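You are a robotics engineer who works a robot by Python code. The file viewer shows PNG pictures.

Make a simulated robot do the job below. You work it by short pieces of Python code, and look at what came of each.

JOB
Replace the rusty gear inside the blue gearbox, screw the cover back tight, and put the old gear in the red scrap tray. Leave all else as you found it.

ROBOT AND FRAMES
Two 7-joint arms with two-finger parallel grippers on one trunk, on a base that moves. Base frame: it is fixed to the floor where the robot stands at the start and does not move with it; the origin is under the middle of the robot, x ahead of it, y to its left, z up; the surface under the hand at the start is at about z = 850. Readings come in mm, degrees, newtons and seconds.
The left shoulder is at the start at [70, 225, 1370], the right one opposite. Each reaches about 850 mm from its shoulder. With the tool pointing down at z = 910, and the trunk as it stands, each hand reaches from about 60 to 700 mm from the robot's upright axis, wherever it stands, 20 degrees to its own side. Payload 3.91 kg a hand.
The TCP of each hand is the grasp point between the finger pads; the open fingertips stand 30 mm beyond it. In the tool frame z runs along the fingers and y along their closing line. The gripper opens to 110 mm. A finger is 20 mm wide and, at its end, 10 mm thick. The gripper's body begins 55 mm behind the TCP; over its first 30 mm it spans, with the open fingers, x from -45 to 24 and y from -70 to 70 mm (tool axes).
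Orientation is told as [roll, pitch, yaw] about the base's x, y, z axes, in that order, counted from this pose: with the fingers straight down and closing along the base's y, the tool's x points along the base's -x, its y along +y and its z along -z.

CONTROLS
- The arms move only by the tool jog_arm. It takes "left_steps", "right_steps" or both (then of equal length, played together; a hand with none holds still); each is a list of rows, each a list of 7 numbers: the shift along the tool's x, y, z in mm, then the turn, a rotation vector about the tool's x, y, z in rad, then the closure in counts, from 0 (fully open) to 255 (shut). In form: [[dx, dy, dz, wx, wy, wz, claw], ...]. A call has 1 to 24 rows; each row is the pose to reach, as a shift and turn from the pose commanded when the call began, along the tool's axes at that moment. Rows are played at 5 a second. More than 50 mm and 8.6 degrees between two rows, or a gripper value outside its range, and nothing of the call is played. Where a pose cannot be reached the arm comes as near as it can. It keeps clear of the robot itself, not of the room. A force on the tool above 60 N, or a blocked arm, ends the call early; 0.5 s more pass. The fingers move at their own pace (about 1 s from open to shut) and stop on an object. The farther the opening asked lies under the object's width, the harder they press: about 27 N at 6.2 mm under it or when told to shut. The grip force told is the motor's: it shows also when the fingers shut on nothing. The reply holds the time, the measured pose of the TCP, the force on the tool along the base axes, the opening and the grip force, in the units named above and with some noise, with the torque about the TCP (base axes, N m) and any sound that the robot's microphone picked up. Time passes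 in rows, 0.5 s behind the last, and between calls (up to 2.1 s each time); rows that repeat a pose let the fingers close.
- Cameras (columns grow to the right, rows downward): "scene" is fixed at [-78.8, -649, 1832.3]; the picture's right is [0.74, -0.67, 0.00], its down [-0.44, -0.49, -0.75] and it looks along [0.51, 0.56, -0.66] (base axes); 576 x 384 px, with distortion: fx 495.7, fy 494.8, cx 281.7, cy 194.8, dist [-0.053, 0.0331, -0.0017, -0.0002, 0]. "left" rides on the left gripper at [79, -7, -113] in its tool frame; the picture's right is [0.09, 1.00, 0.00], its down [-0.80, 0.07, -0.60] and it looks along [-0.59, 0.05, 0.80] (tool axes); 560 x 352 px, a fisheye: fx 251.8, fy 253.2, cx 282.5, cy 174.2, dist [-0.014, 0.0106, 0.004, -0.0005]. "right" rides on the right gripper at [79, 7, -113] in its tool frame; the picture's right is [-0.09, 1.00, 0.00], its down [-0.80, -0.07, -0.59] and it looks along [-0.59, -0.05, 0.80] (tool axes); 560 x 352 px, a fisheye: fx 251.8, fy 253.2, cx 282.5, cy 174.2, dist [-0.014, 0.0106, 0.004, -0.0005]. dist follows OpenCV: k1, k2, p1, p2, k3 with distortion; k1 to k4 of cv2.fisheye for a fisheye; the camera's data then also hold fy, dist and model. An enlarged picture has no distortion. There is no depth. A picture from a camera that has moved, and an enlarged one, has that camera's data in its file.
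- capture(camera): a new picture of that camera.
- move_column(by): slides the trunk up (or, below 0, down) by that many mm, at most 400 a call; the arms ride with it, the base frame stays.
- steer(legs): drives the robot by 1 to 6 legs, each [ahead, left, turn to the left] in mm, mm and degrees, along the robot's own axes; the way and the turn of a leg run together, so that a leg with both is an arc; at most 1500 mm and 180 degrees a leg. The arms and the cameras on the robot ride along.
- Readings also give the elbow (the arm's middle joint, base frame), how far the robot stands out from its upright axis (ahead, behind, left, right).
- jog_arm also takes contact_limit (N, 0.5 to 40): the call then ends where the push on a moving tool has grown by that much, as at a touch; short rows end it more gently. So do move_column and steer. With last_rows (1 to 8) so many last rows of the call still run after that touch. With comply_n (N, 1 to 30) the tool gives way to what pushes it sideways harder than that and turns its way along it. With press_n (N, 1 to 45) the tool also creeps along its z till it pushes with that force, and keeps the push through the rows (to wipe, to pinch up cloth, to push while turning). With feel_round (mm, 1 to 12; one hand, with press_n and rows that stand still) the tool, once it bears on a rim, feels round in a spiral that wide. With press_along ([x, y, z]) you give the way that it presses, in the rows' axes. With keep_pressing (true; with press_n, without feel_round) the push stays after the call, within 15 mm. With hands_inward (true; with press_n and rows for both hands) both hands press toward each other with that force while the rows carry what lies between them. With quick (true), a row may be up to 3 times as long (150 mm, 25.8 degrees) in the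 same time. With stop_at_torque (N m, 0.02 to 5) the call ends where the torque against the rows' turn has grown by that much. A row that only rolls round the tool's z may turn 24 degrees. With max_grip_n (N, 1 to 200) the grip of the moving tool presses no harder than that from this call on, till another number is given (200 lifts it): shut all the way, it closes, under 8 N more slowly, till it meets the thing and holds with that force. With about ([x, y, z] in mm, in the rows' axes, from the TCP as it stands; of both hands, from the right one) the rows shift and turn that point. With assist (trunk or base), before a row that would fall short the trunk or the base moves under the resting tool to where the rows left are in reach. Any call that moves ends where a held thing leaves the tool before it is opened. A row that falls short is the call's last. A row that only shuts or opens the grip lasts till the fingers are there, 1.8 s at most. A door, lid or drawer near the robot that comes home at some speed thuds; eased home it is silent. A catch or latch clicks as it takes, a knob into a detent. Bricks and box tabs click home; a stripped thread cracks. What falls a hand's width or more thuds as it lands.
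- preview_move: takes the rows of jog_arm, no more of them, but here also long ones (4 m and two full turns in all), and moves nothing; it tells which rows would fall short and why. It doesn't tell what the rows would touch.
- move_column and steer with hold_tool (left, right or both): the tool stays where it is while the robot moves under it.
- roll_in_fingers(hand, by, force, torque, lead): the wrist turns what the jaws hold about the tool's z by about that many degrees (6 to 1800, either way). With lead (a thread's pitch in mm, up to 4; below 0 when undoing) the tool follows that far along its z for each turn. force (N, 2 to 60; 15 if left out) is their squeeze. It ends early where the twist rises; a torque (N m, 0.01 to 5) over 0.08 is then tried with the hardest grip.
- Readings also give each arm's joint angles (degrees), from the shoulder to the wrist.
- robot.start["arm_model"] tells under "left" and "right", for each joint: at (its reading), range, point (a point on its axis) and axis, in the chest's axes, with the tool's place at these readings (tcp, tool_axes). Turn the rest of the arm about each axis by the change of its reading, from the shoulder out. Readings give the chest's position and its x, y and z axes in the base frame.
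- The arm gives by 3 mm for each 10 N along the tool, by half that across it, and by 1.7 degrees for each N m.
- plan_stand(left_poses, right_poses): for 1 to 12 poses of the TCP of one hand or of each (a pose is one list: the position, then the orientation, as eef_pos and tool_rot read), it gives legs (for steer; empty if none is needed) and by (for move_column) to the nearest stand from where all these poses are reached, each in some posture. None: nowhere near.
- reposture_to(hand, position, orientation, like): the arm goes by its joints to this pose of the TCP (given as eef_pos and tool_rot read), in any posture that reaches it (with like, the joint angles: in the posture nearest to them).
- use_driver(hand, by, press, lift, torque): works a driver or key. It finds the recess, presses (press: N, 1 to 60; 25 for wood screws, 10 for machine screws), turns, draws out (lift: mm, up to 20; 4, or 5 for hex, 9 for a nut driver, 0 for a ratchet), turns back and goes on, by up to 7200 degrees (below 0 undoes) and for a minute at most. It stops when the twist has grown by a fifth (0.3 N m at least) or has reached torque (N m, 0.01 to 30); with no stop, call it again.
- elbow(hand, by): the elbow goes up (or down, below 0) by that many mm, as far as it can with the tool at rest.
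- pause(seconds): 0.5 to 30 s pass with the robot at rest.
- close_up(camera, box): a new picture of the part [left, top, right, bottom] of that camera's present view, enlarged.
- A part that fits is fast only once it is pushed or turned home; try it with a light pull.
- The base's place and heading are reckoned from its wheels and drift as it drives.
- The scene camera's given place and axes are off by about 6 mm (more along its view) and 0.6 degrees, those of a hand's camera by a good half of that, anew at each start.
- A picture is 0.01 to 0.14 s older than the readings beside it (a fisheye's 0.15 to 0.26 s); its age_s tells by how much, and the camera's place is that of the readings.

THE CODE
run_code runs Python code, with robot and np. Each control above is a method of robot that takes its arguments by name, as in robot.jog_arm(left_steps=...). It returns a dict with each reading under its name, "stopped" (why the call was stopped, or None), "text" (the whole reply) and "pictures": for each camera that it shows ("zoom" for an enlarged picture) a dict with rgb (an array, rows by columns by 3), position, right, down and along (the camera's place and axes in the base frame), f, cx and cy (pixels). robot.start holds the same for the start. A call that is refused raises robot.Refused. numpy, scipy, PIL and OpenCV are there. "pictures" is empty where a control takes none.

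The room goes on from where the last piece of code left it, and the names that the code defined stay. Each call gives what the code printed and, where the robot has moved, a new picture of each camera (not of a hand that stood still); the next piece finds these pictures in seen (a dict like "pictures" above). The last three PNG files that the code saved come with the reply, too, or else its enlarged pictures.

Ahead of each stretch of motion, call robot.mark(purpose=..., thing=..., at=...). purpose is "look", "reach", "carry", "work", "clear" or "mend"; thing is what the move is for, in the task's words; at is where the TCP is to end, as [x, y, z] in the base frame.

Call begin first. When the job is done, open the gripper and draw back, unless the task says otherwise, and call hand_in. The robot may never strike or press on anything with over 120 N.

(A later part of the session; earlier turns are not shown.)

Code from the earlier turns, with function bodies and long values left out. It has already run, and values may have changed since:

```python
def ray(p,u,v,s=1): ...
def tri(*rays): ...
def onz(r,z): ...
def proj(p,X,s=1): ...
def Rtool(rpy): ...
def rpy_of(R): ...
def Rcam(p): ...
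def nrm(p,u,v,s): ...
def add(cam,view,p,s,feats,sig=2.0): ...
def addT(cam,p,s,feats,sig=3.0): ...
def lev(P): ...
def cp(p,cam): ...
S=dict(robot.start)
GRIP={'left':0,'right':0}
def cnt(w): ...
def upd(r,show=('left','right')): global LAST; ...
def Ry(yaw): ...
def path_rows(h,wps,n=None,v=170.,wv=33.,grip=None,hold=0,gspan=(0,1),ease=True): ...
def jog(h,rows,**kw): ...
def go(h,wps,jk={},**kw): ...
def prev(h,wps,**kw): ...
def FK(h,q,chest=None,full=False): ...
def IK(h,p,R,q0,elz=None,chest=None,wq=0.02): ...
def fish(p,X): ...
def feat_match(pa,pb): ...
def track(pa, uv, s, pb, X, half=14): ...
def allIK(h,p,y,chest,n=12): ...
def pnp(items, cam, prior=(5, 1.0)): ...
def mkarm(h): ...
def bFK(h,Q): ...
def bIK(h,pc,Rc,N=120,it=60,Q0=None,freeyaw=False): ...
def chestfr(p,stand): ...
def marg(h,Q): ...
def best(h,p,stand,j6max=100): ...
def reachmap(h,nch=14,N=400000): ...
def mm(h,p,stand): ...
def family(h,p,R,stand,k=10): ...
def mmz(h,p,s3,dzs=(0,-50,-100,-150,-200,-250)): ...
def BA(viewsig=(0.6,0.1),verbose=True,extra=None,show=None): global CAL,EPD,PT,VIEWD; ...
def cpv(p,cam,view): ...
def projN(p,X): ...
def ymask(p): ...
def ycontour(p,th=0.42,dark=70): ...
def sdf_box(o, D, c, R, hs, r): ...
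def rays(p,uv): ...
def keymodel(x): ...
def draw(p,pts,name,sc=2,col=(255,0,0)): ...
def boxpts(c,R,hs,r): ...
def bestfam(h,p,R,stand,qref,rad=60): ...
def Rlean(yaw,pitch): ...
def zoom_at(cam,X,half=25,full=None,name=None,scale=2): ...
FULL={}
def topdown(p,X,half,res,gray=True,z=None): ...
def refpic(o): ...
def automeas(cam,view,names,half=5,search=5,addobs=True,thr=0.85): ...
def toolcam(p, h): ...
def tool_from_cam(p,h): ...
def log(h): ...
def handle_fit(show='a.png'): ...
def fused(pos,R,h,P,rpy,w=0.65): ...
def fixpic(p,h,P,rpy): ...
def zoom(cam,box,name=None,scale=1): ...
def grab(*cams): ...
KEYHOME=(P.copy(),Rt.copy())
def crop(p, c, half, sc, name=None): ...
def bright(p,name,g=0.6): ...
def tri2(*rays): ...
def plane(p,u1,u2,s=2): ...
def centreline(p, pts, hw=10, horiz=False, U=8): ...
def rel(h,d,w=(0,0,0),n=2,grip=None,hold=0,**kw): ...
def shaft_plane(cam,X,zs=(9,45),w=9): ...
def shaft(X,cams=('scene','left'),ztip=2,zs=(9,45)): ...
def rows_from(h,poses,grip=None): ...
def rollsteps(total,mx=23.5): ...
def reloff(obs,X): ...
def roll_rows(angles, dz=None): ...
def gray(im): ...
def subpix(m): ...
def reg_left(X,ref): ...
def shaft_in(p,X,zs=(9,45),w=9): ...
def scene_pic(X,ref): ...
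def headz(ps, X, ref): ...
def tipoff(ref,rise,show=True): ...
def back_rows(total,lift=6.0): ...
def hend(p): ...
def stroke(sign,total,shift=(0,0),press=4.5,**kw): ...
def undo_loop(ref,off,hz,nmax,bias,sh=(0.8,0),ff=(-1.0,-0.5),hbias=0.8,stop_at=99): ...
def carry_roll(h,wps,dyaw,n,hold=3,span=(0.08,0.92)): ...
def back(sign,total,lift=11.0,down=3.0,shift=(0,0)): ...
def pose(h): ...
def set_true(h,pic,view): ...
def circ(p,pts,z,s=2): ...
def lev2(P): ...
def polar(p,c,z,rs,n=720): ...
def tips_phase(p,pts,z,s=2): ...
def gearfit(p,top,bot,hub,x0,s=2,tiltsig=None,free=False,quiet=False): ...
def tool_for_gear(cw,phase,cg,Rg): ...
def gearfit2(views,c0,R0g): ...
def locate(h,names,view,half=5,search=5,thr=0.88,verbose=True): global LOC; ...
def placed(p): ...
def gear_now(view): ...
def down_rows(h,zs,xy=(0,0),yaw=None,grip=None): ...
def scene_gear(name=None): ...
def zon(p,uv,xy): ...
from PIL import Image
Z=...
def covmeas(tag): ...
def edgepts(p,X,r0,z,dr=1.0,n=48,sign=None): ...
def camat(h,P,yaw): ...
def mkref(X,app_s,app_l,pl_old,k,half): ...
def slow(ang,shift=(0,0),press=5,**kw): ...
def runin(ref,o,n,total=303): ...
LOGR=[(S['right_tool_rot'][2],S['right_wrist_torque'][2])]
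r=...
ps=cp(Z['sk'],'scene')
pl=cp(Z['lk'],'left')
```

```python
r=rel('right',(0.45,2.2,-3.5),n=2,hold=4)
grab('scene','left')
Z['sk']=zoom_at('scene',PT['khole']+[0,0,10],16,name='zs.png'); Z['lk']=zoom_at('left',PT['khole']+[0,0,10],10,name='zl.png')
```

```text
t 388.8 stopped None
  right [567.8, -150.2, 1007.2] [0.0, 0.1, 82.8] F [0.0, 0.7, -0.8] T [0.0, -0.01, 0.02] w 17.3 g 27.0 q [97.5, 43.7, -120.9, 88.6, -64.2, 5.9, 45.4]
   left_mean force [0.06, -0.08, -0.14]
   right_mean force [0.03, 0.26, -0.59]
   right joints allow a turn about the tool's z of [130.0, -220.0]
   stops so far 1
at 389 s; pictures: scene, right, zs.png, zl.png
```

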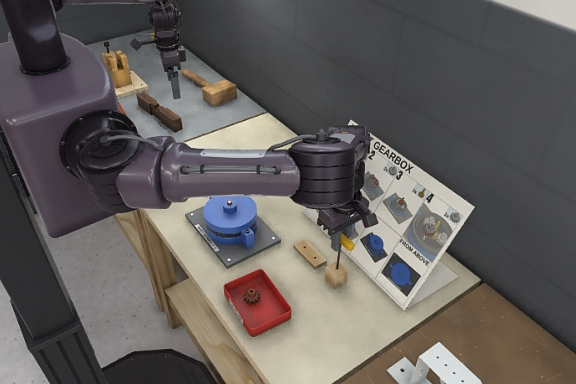

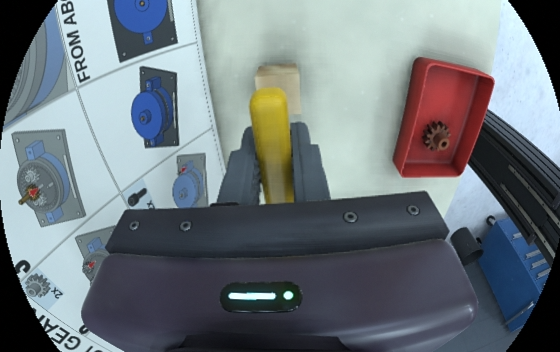

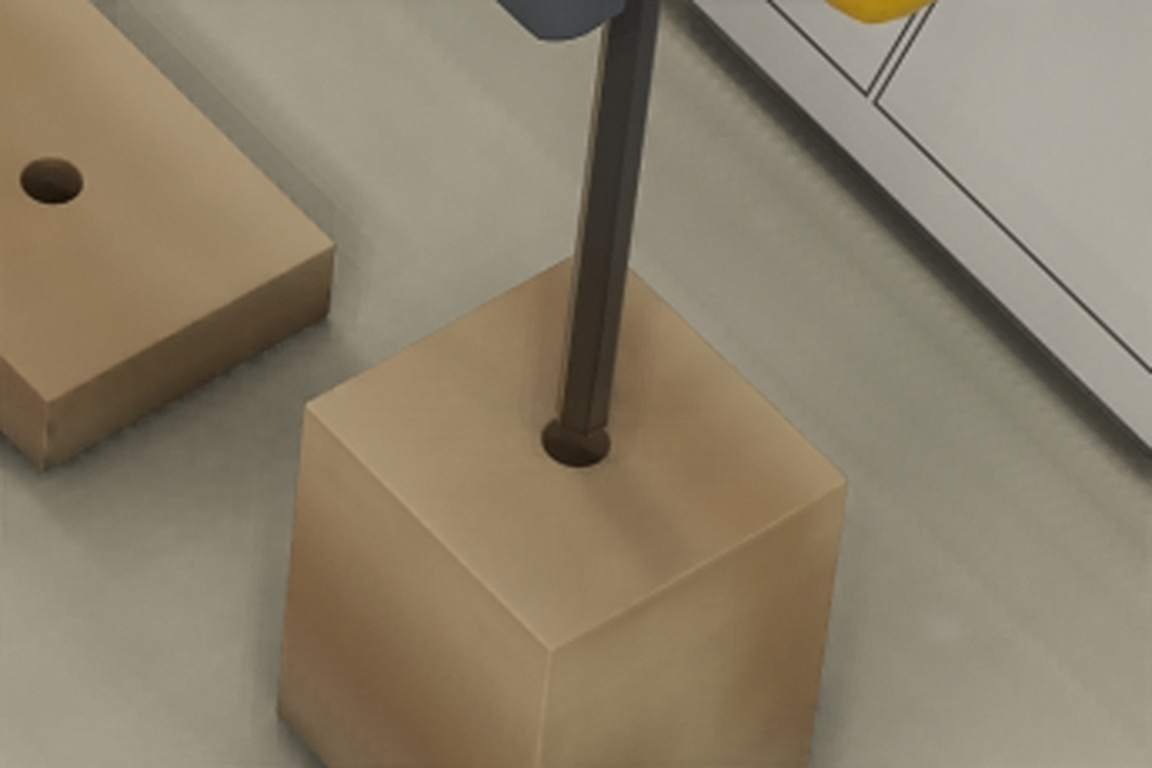

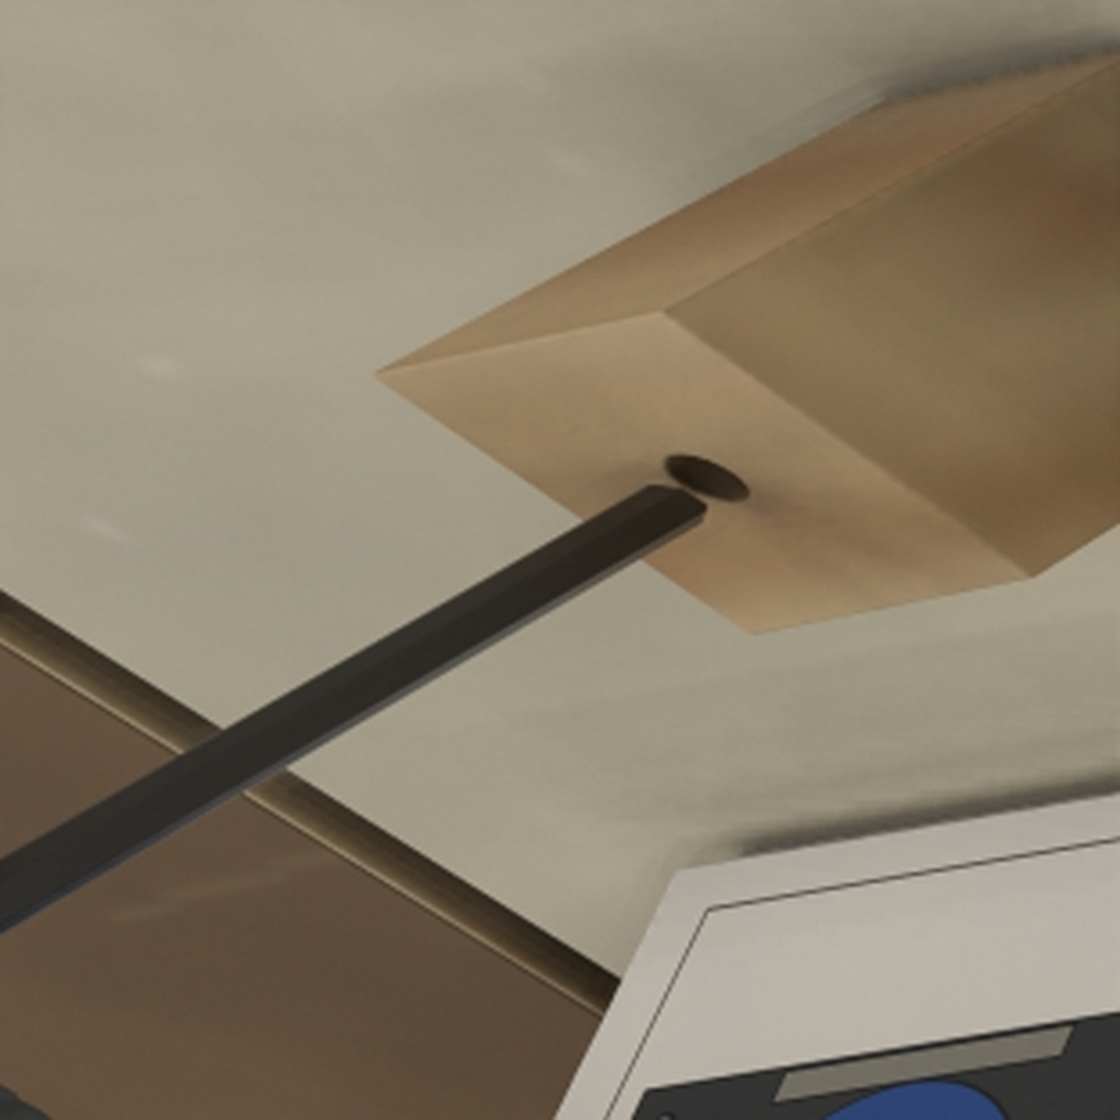

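```python
ps=cp(Z['sk'],'scene'); pl=cp(Z['lk'],'left'); A=[];b=[]
for p,h in ((ps,(575,441)),(pl,(706,478))):
    Xh=onz(ray(p,*h,2),899.3); m=shaft_in(p,Xh,(9,45)); A.append(m['e'][:2]); b.append(m['off']-m['slope']*6)
off=np.linalg.solve(A,b); print(b,off)
if np.linalg.norm(off)<1.6:
    rows=down_rows('right',[0.3,1.5,4,8,13,18,23,28,33,38,42,44.5,46.5,48.5,50],xy=tuple(-0.8*off))
    r=jog('right',rows,contact_limit=4)
    grab('scene'); Z['sk']=zoom_at('scene',PT['khole']+[0,0,30],32,name='zs.png')
```

```text
[np.float64(-0.6629999999999157), np.float64(0.5750000000000972)] [ 0.60913552 -0.36748753]
t 392.4 stopped stopped in row 15 (right hand): the force on the tool changed by as much as was asked; the commanded pose now lies on the row's line, as far along as the tool got
  right [568.0, -150.0, 959.9] [0.1, 0.1, 82.8] F [-0.6, 0.7, -0.3] T [0.01, 0.05, 0.02] w 17.3 g 27.4 q [91.2, 41.2, -121.5, 83.7, -59.4, 4.0, 44.0]
   right joints allow a turn about the tool's z of [140.0, -220.0]
   stops so far 1
   stopped in row 15 (right hand) the force on the tool changed by as much as was asked; the commanded pose now lies on the row's line, as far along as the tool got
at 392 s; pictures: scene, right, zs.png
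```

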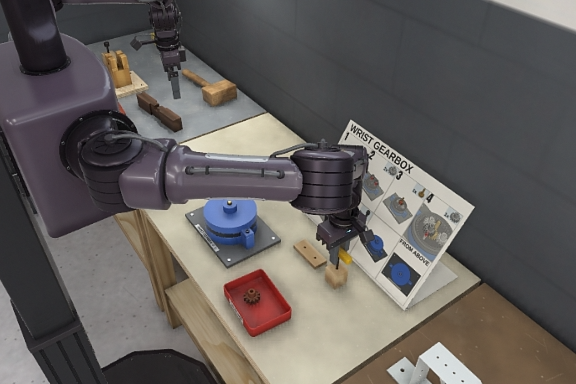

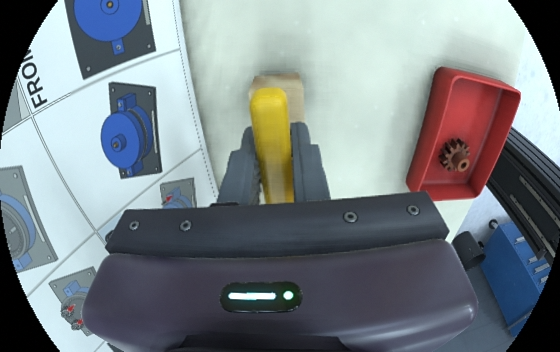

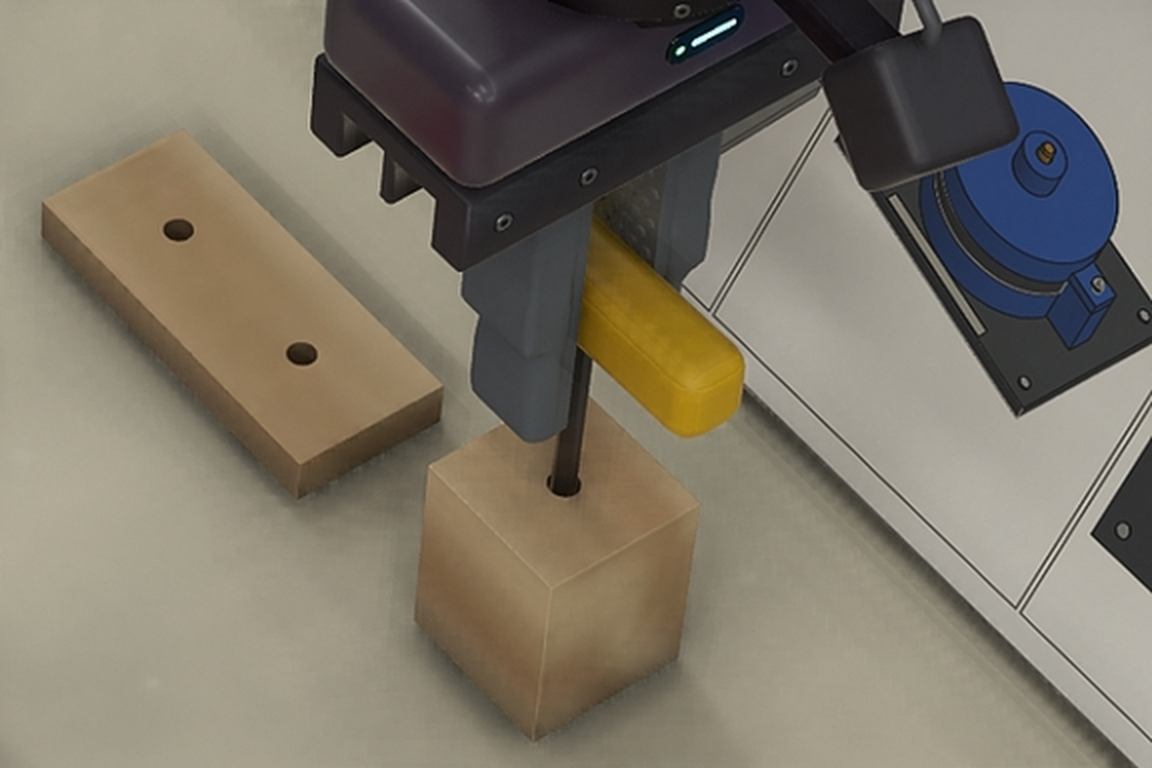

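```python
P0=pose('right')[0]
GRIP['right']=cnt(50)
mv=path_rows('right',[(P0+[0,0,55],82.8),((520,-140,1110),75)],v=180,grip=0,gspan=(0.35,0.9),hold=3)
GRIP['right']=255
rows=[[0,0,0,0,0,0,cnt(50)],[0,0,0,0,0,0,cnt(50)]]+mv
pv=robot.preview_move(right_steps=rows)['text']; print(len(rows),pv[:100])
if 'every row' in pv:
    robot.mark(purpose='clear',thing='hex key',at=[520,-140,1110])
    r=jog('right',rows)
    grab('scene','left','right')
    Z['f1']=zoom('scene',[170,175,380,345],'zs.png',2)
    Z['f2']=zoom_at('left',PT['shaft']+[0,20,-40],55,name='zl.png')
    Z['f3']=zoom_at('scene',PT['shaft']+[0,0,-40],36,name='zs2.png')
```

```text
12 every row is in reach
t 395.5 stopped None
  right [520.0, -140.3, 1109.0] [-0.1, -0.5, 75.2] F [-0.6, 0.2, 0.3] T [-0.01, 0.01, 0.02] w 110.0 g 0.2 q [111.1, 53.3, -117.7, 106.4, -75.9, 9.1, 59.5]
   left_mean force [0.35, -0.31, -0.03]
   right_mean force [-0.28, -0.06, 0.15]
   right joints allow a turn about the tool's z of [110.0, -240.0]
   stops so far 1
at 395 s; pictures: scene, right, zs.png, zl.png, zs2.png
```

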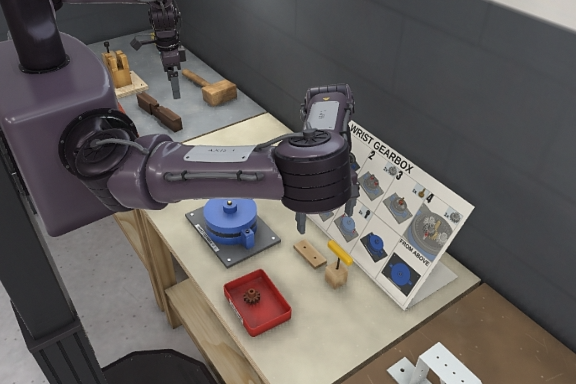

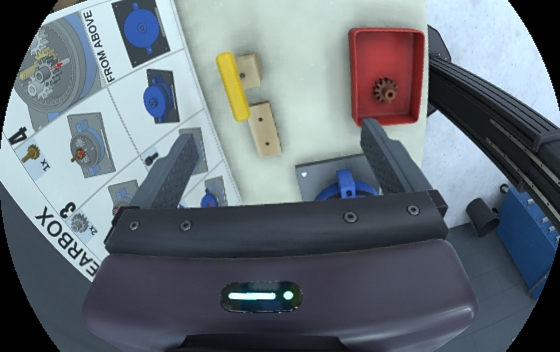

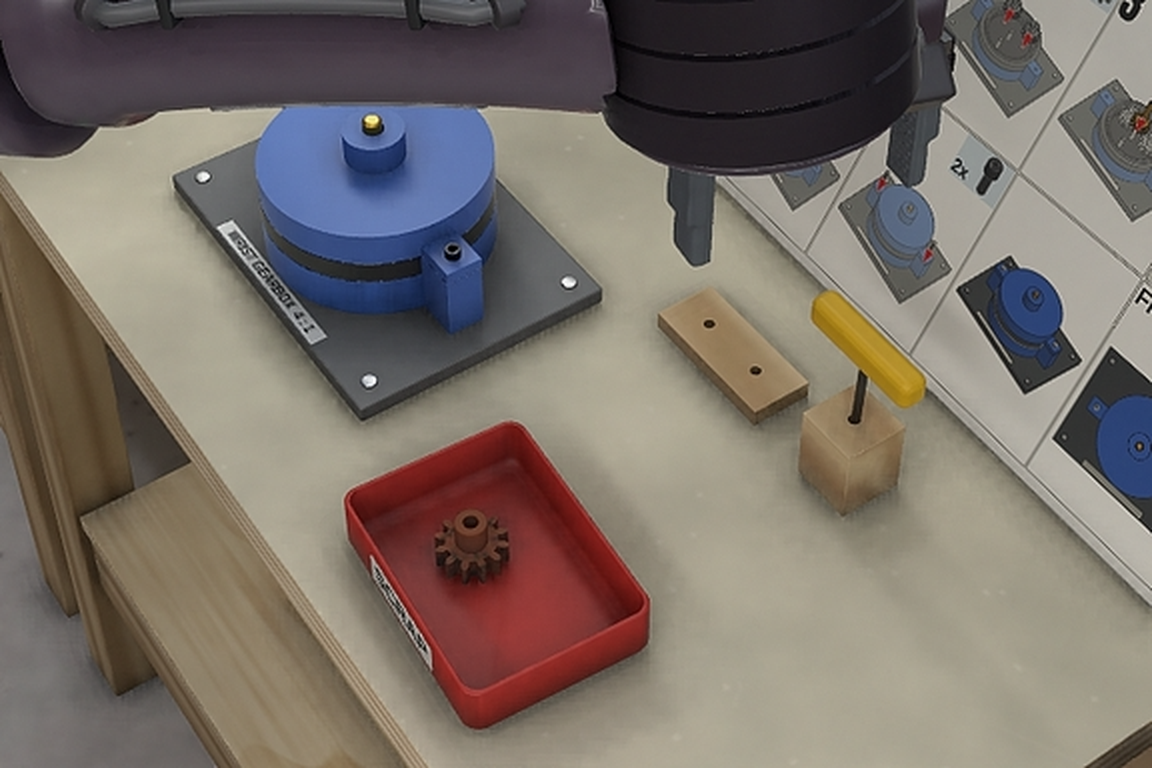

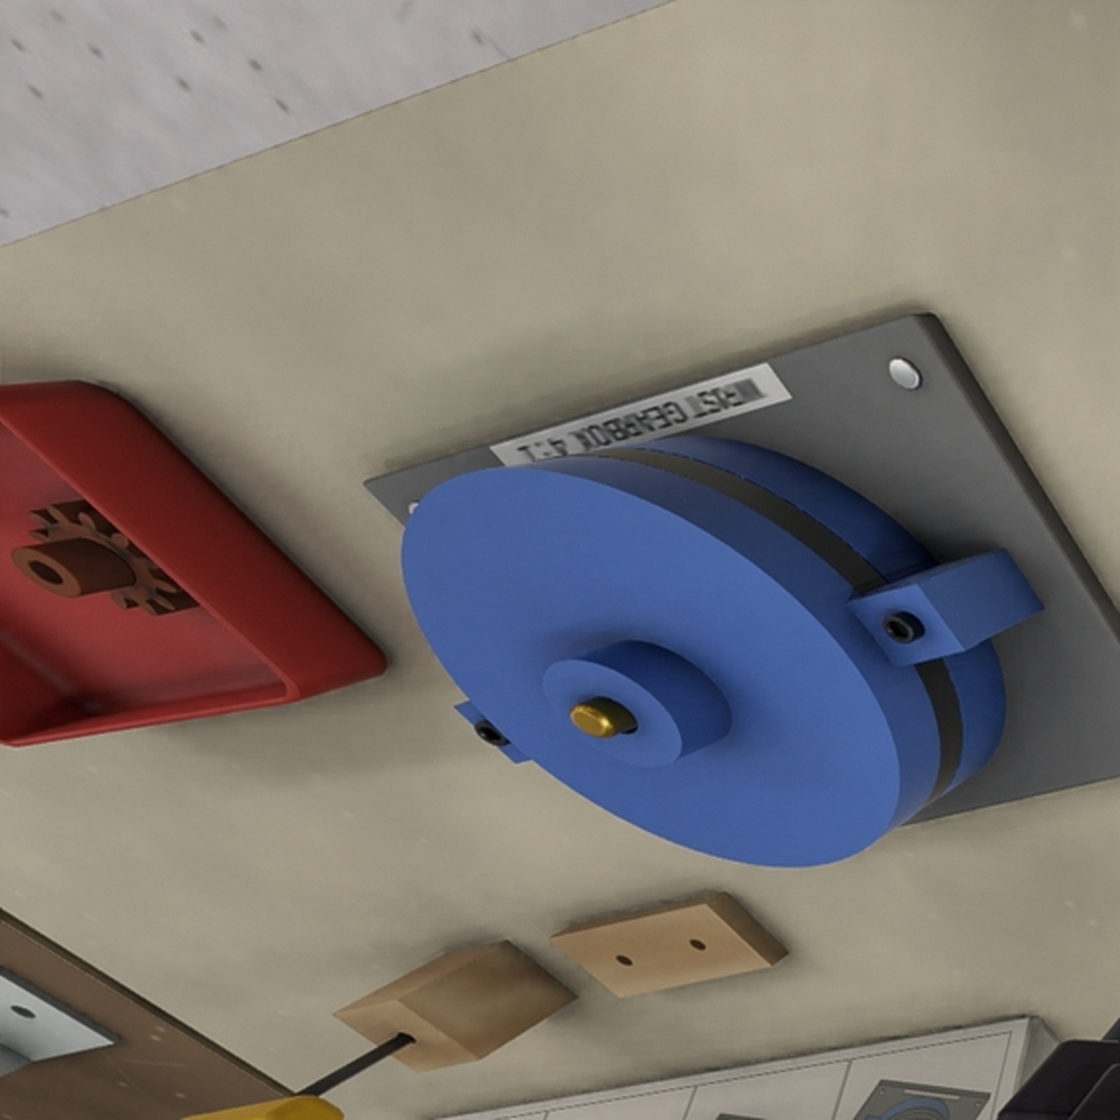

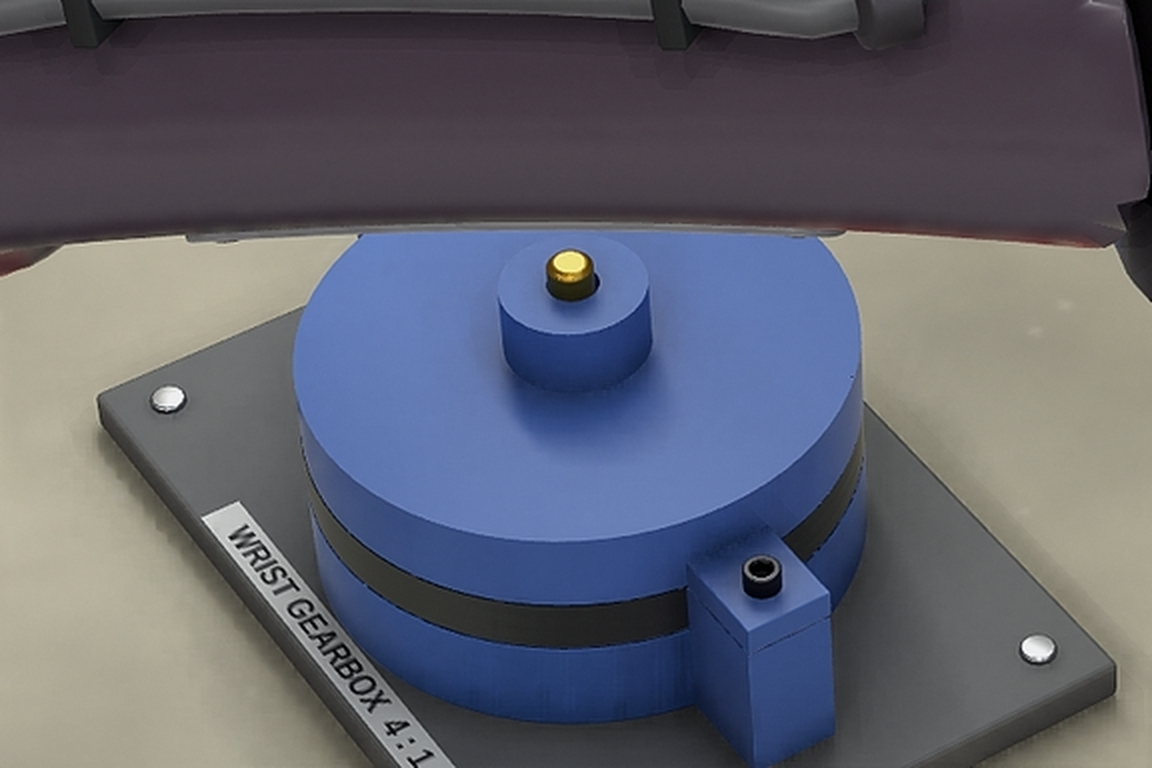

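```python
a=robot.start['pictures']['scene']['rgb']; b=FULL['scene']['rgb']
Image.fromarray(np.vstack([a,b])).resize((1008,1344),Image.LANCZOS).save('a.png')
```

```text
at 395 s; pictures: a.png
```

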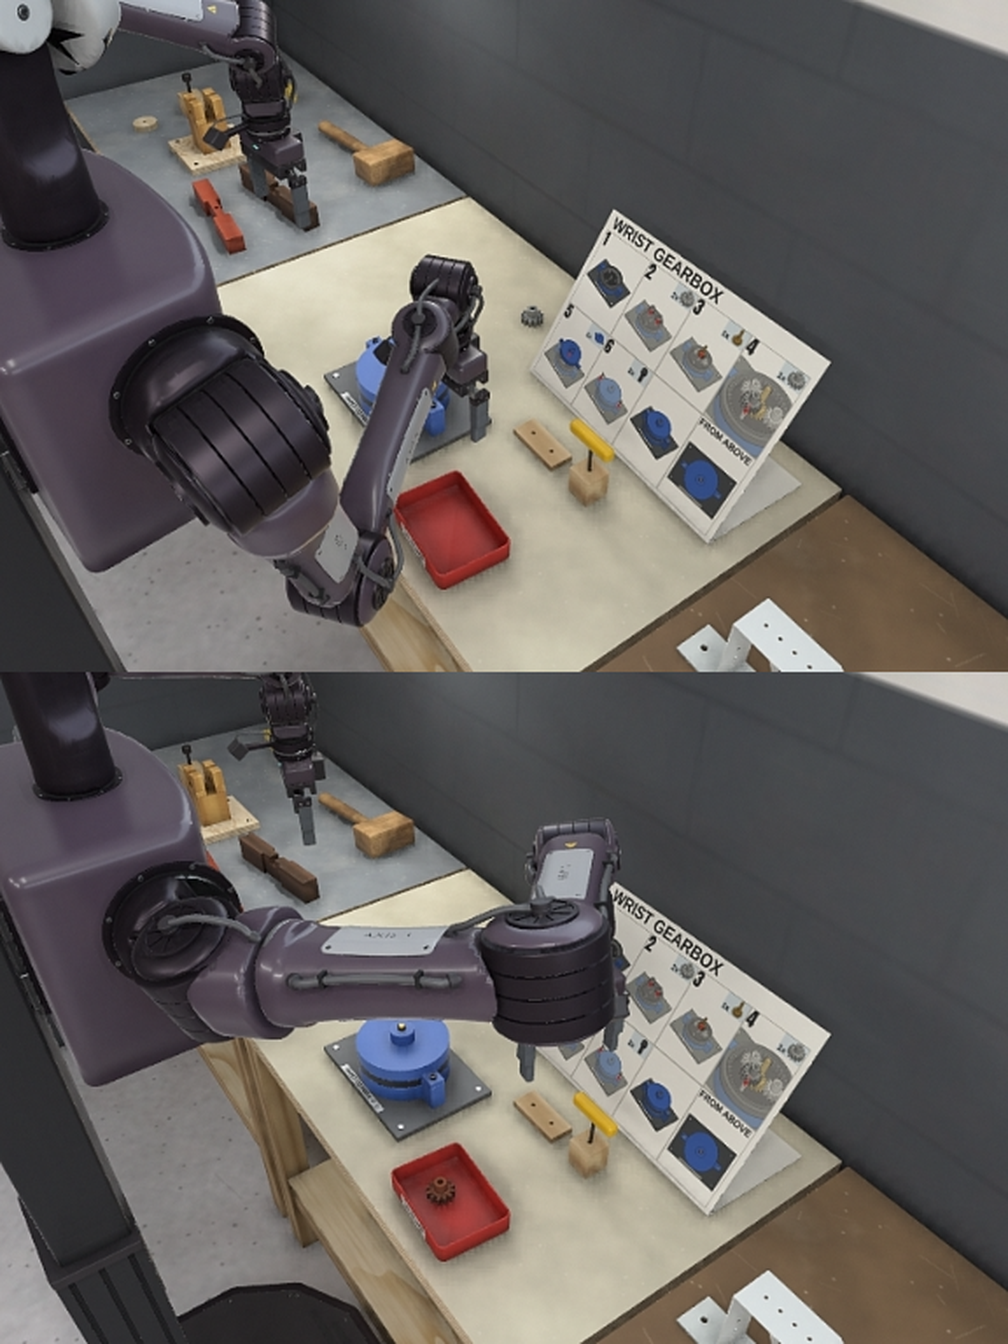

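Request:
hand_in()

```text
Handed in.
```

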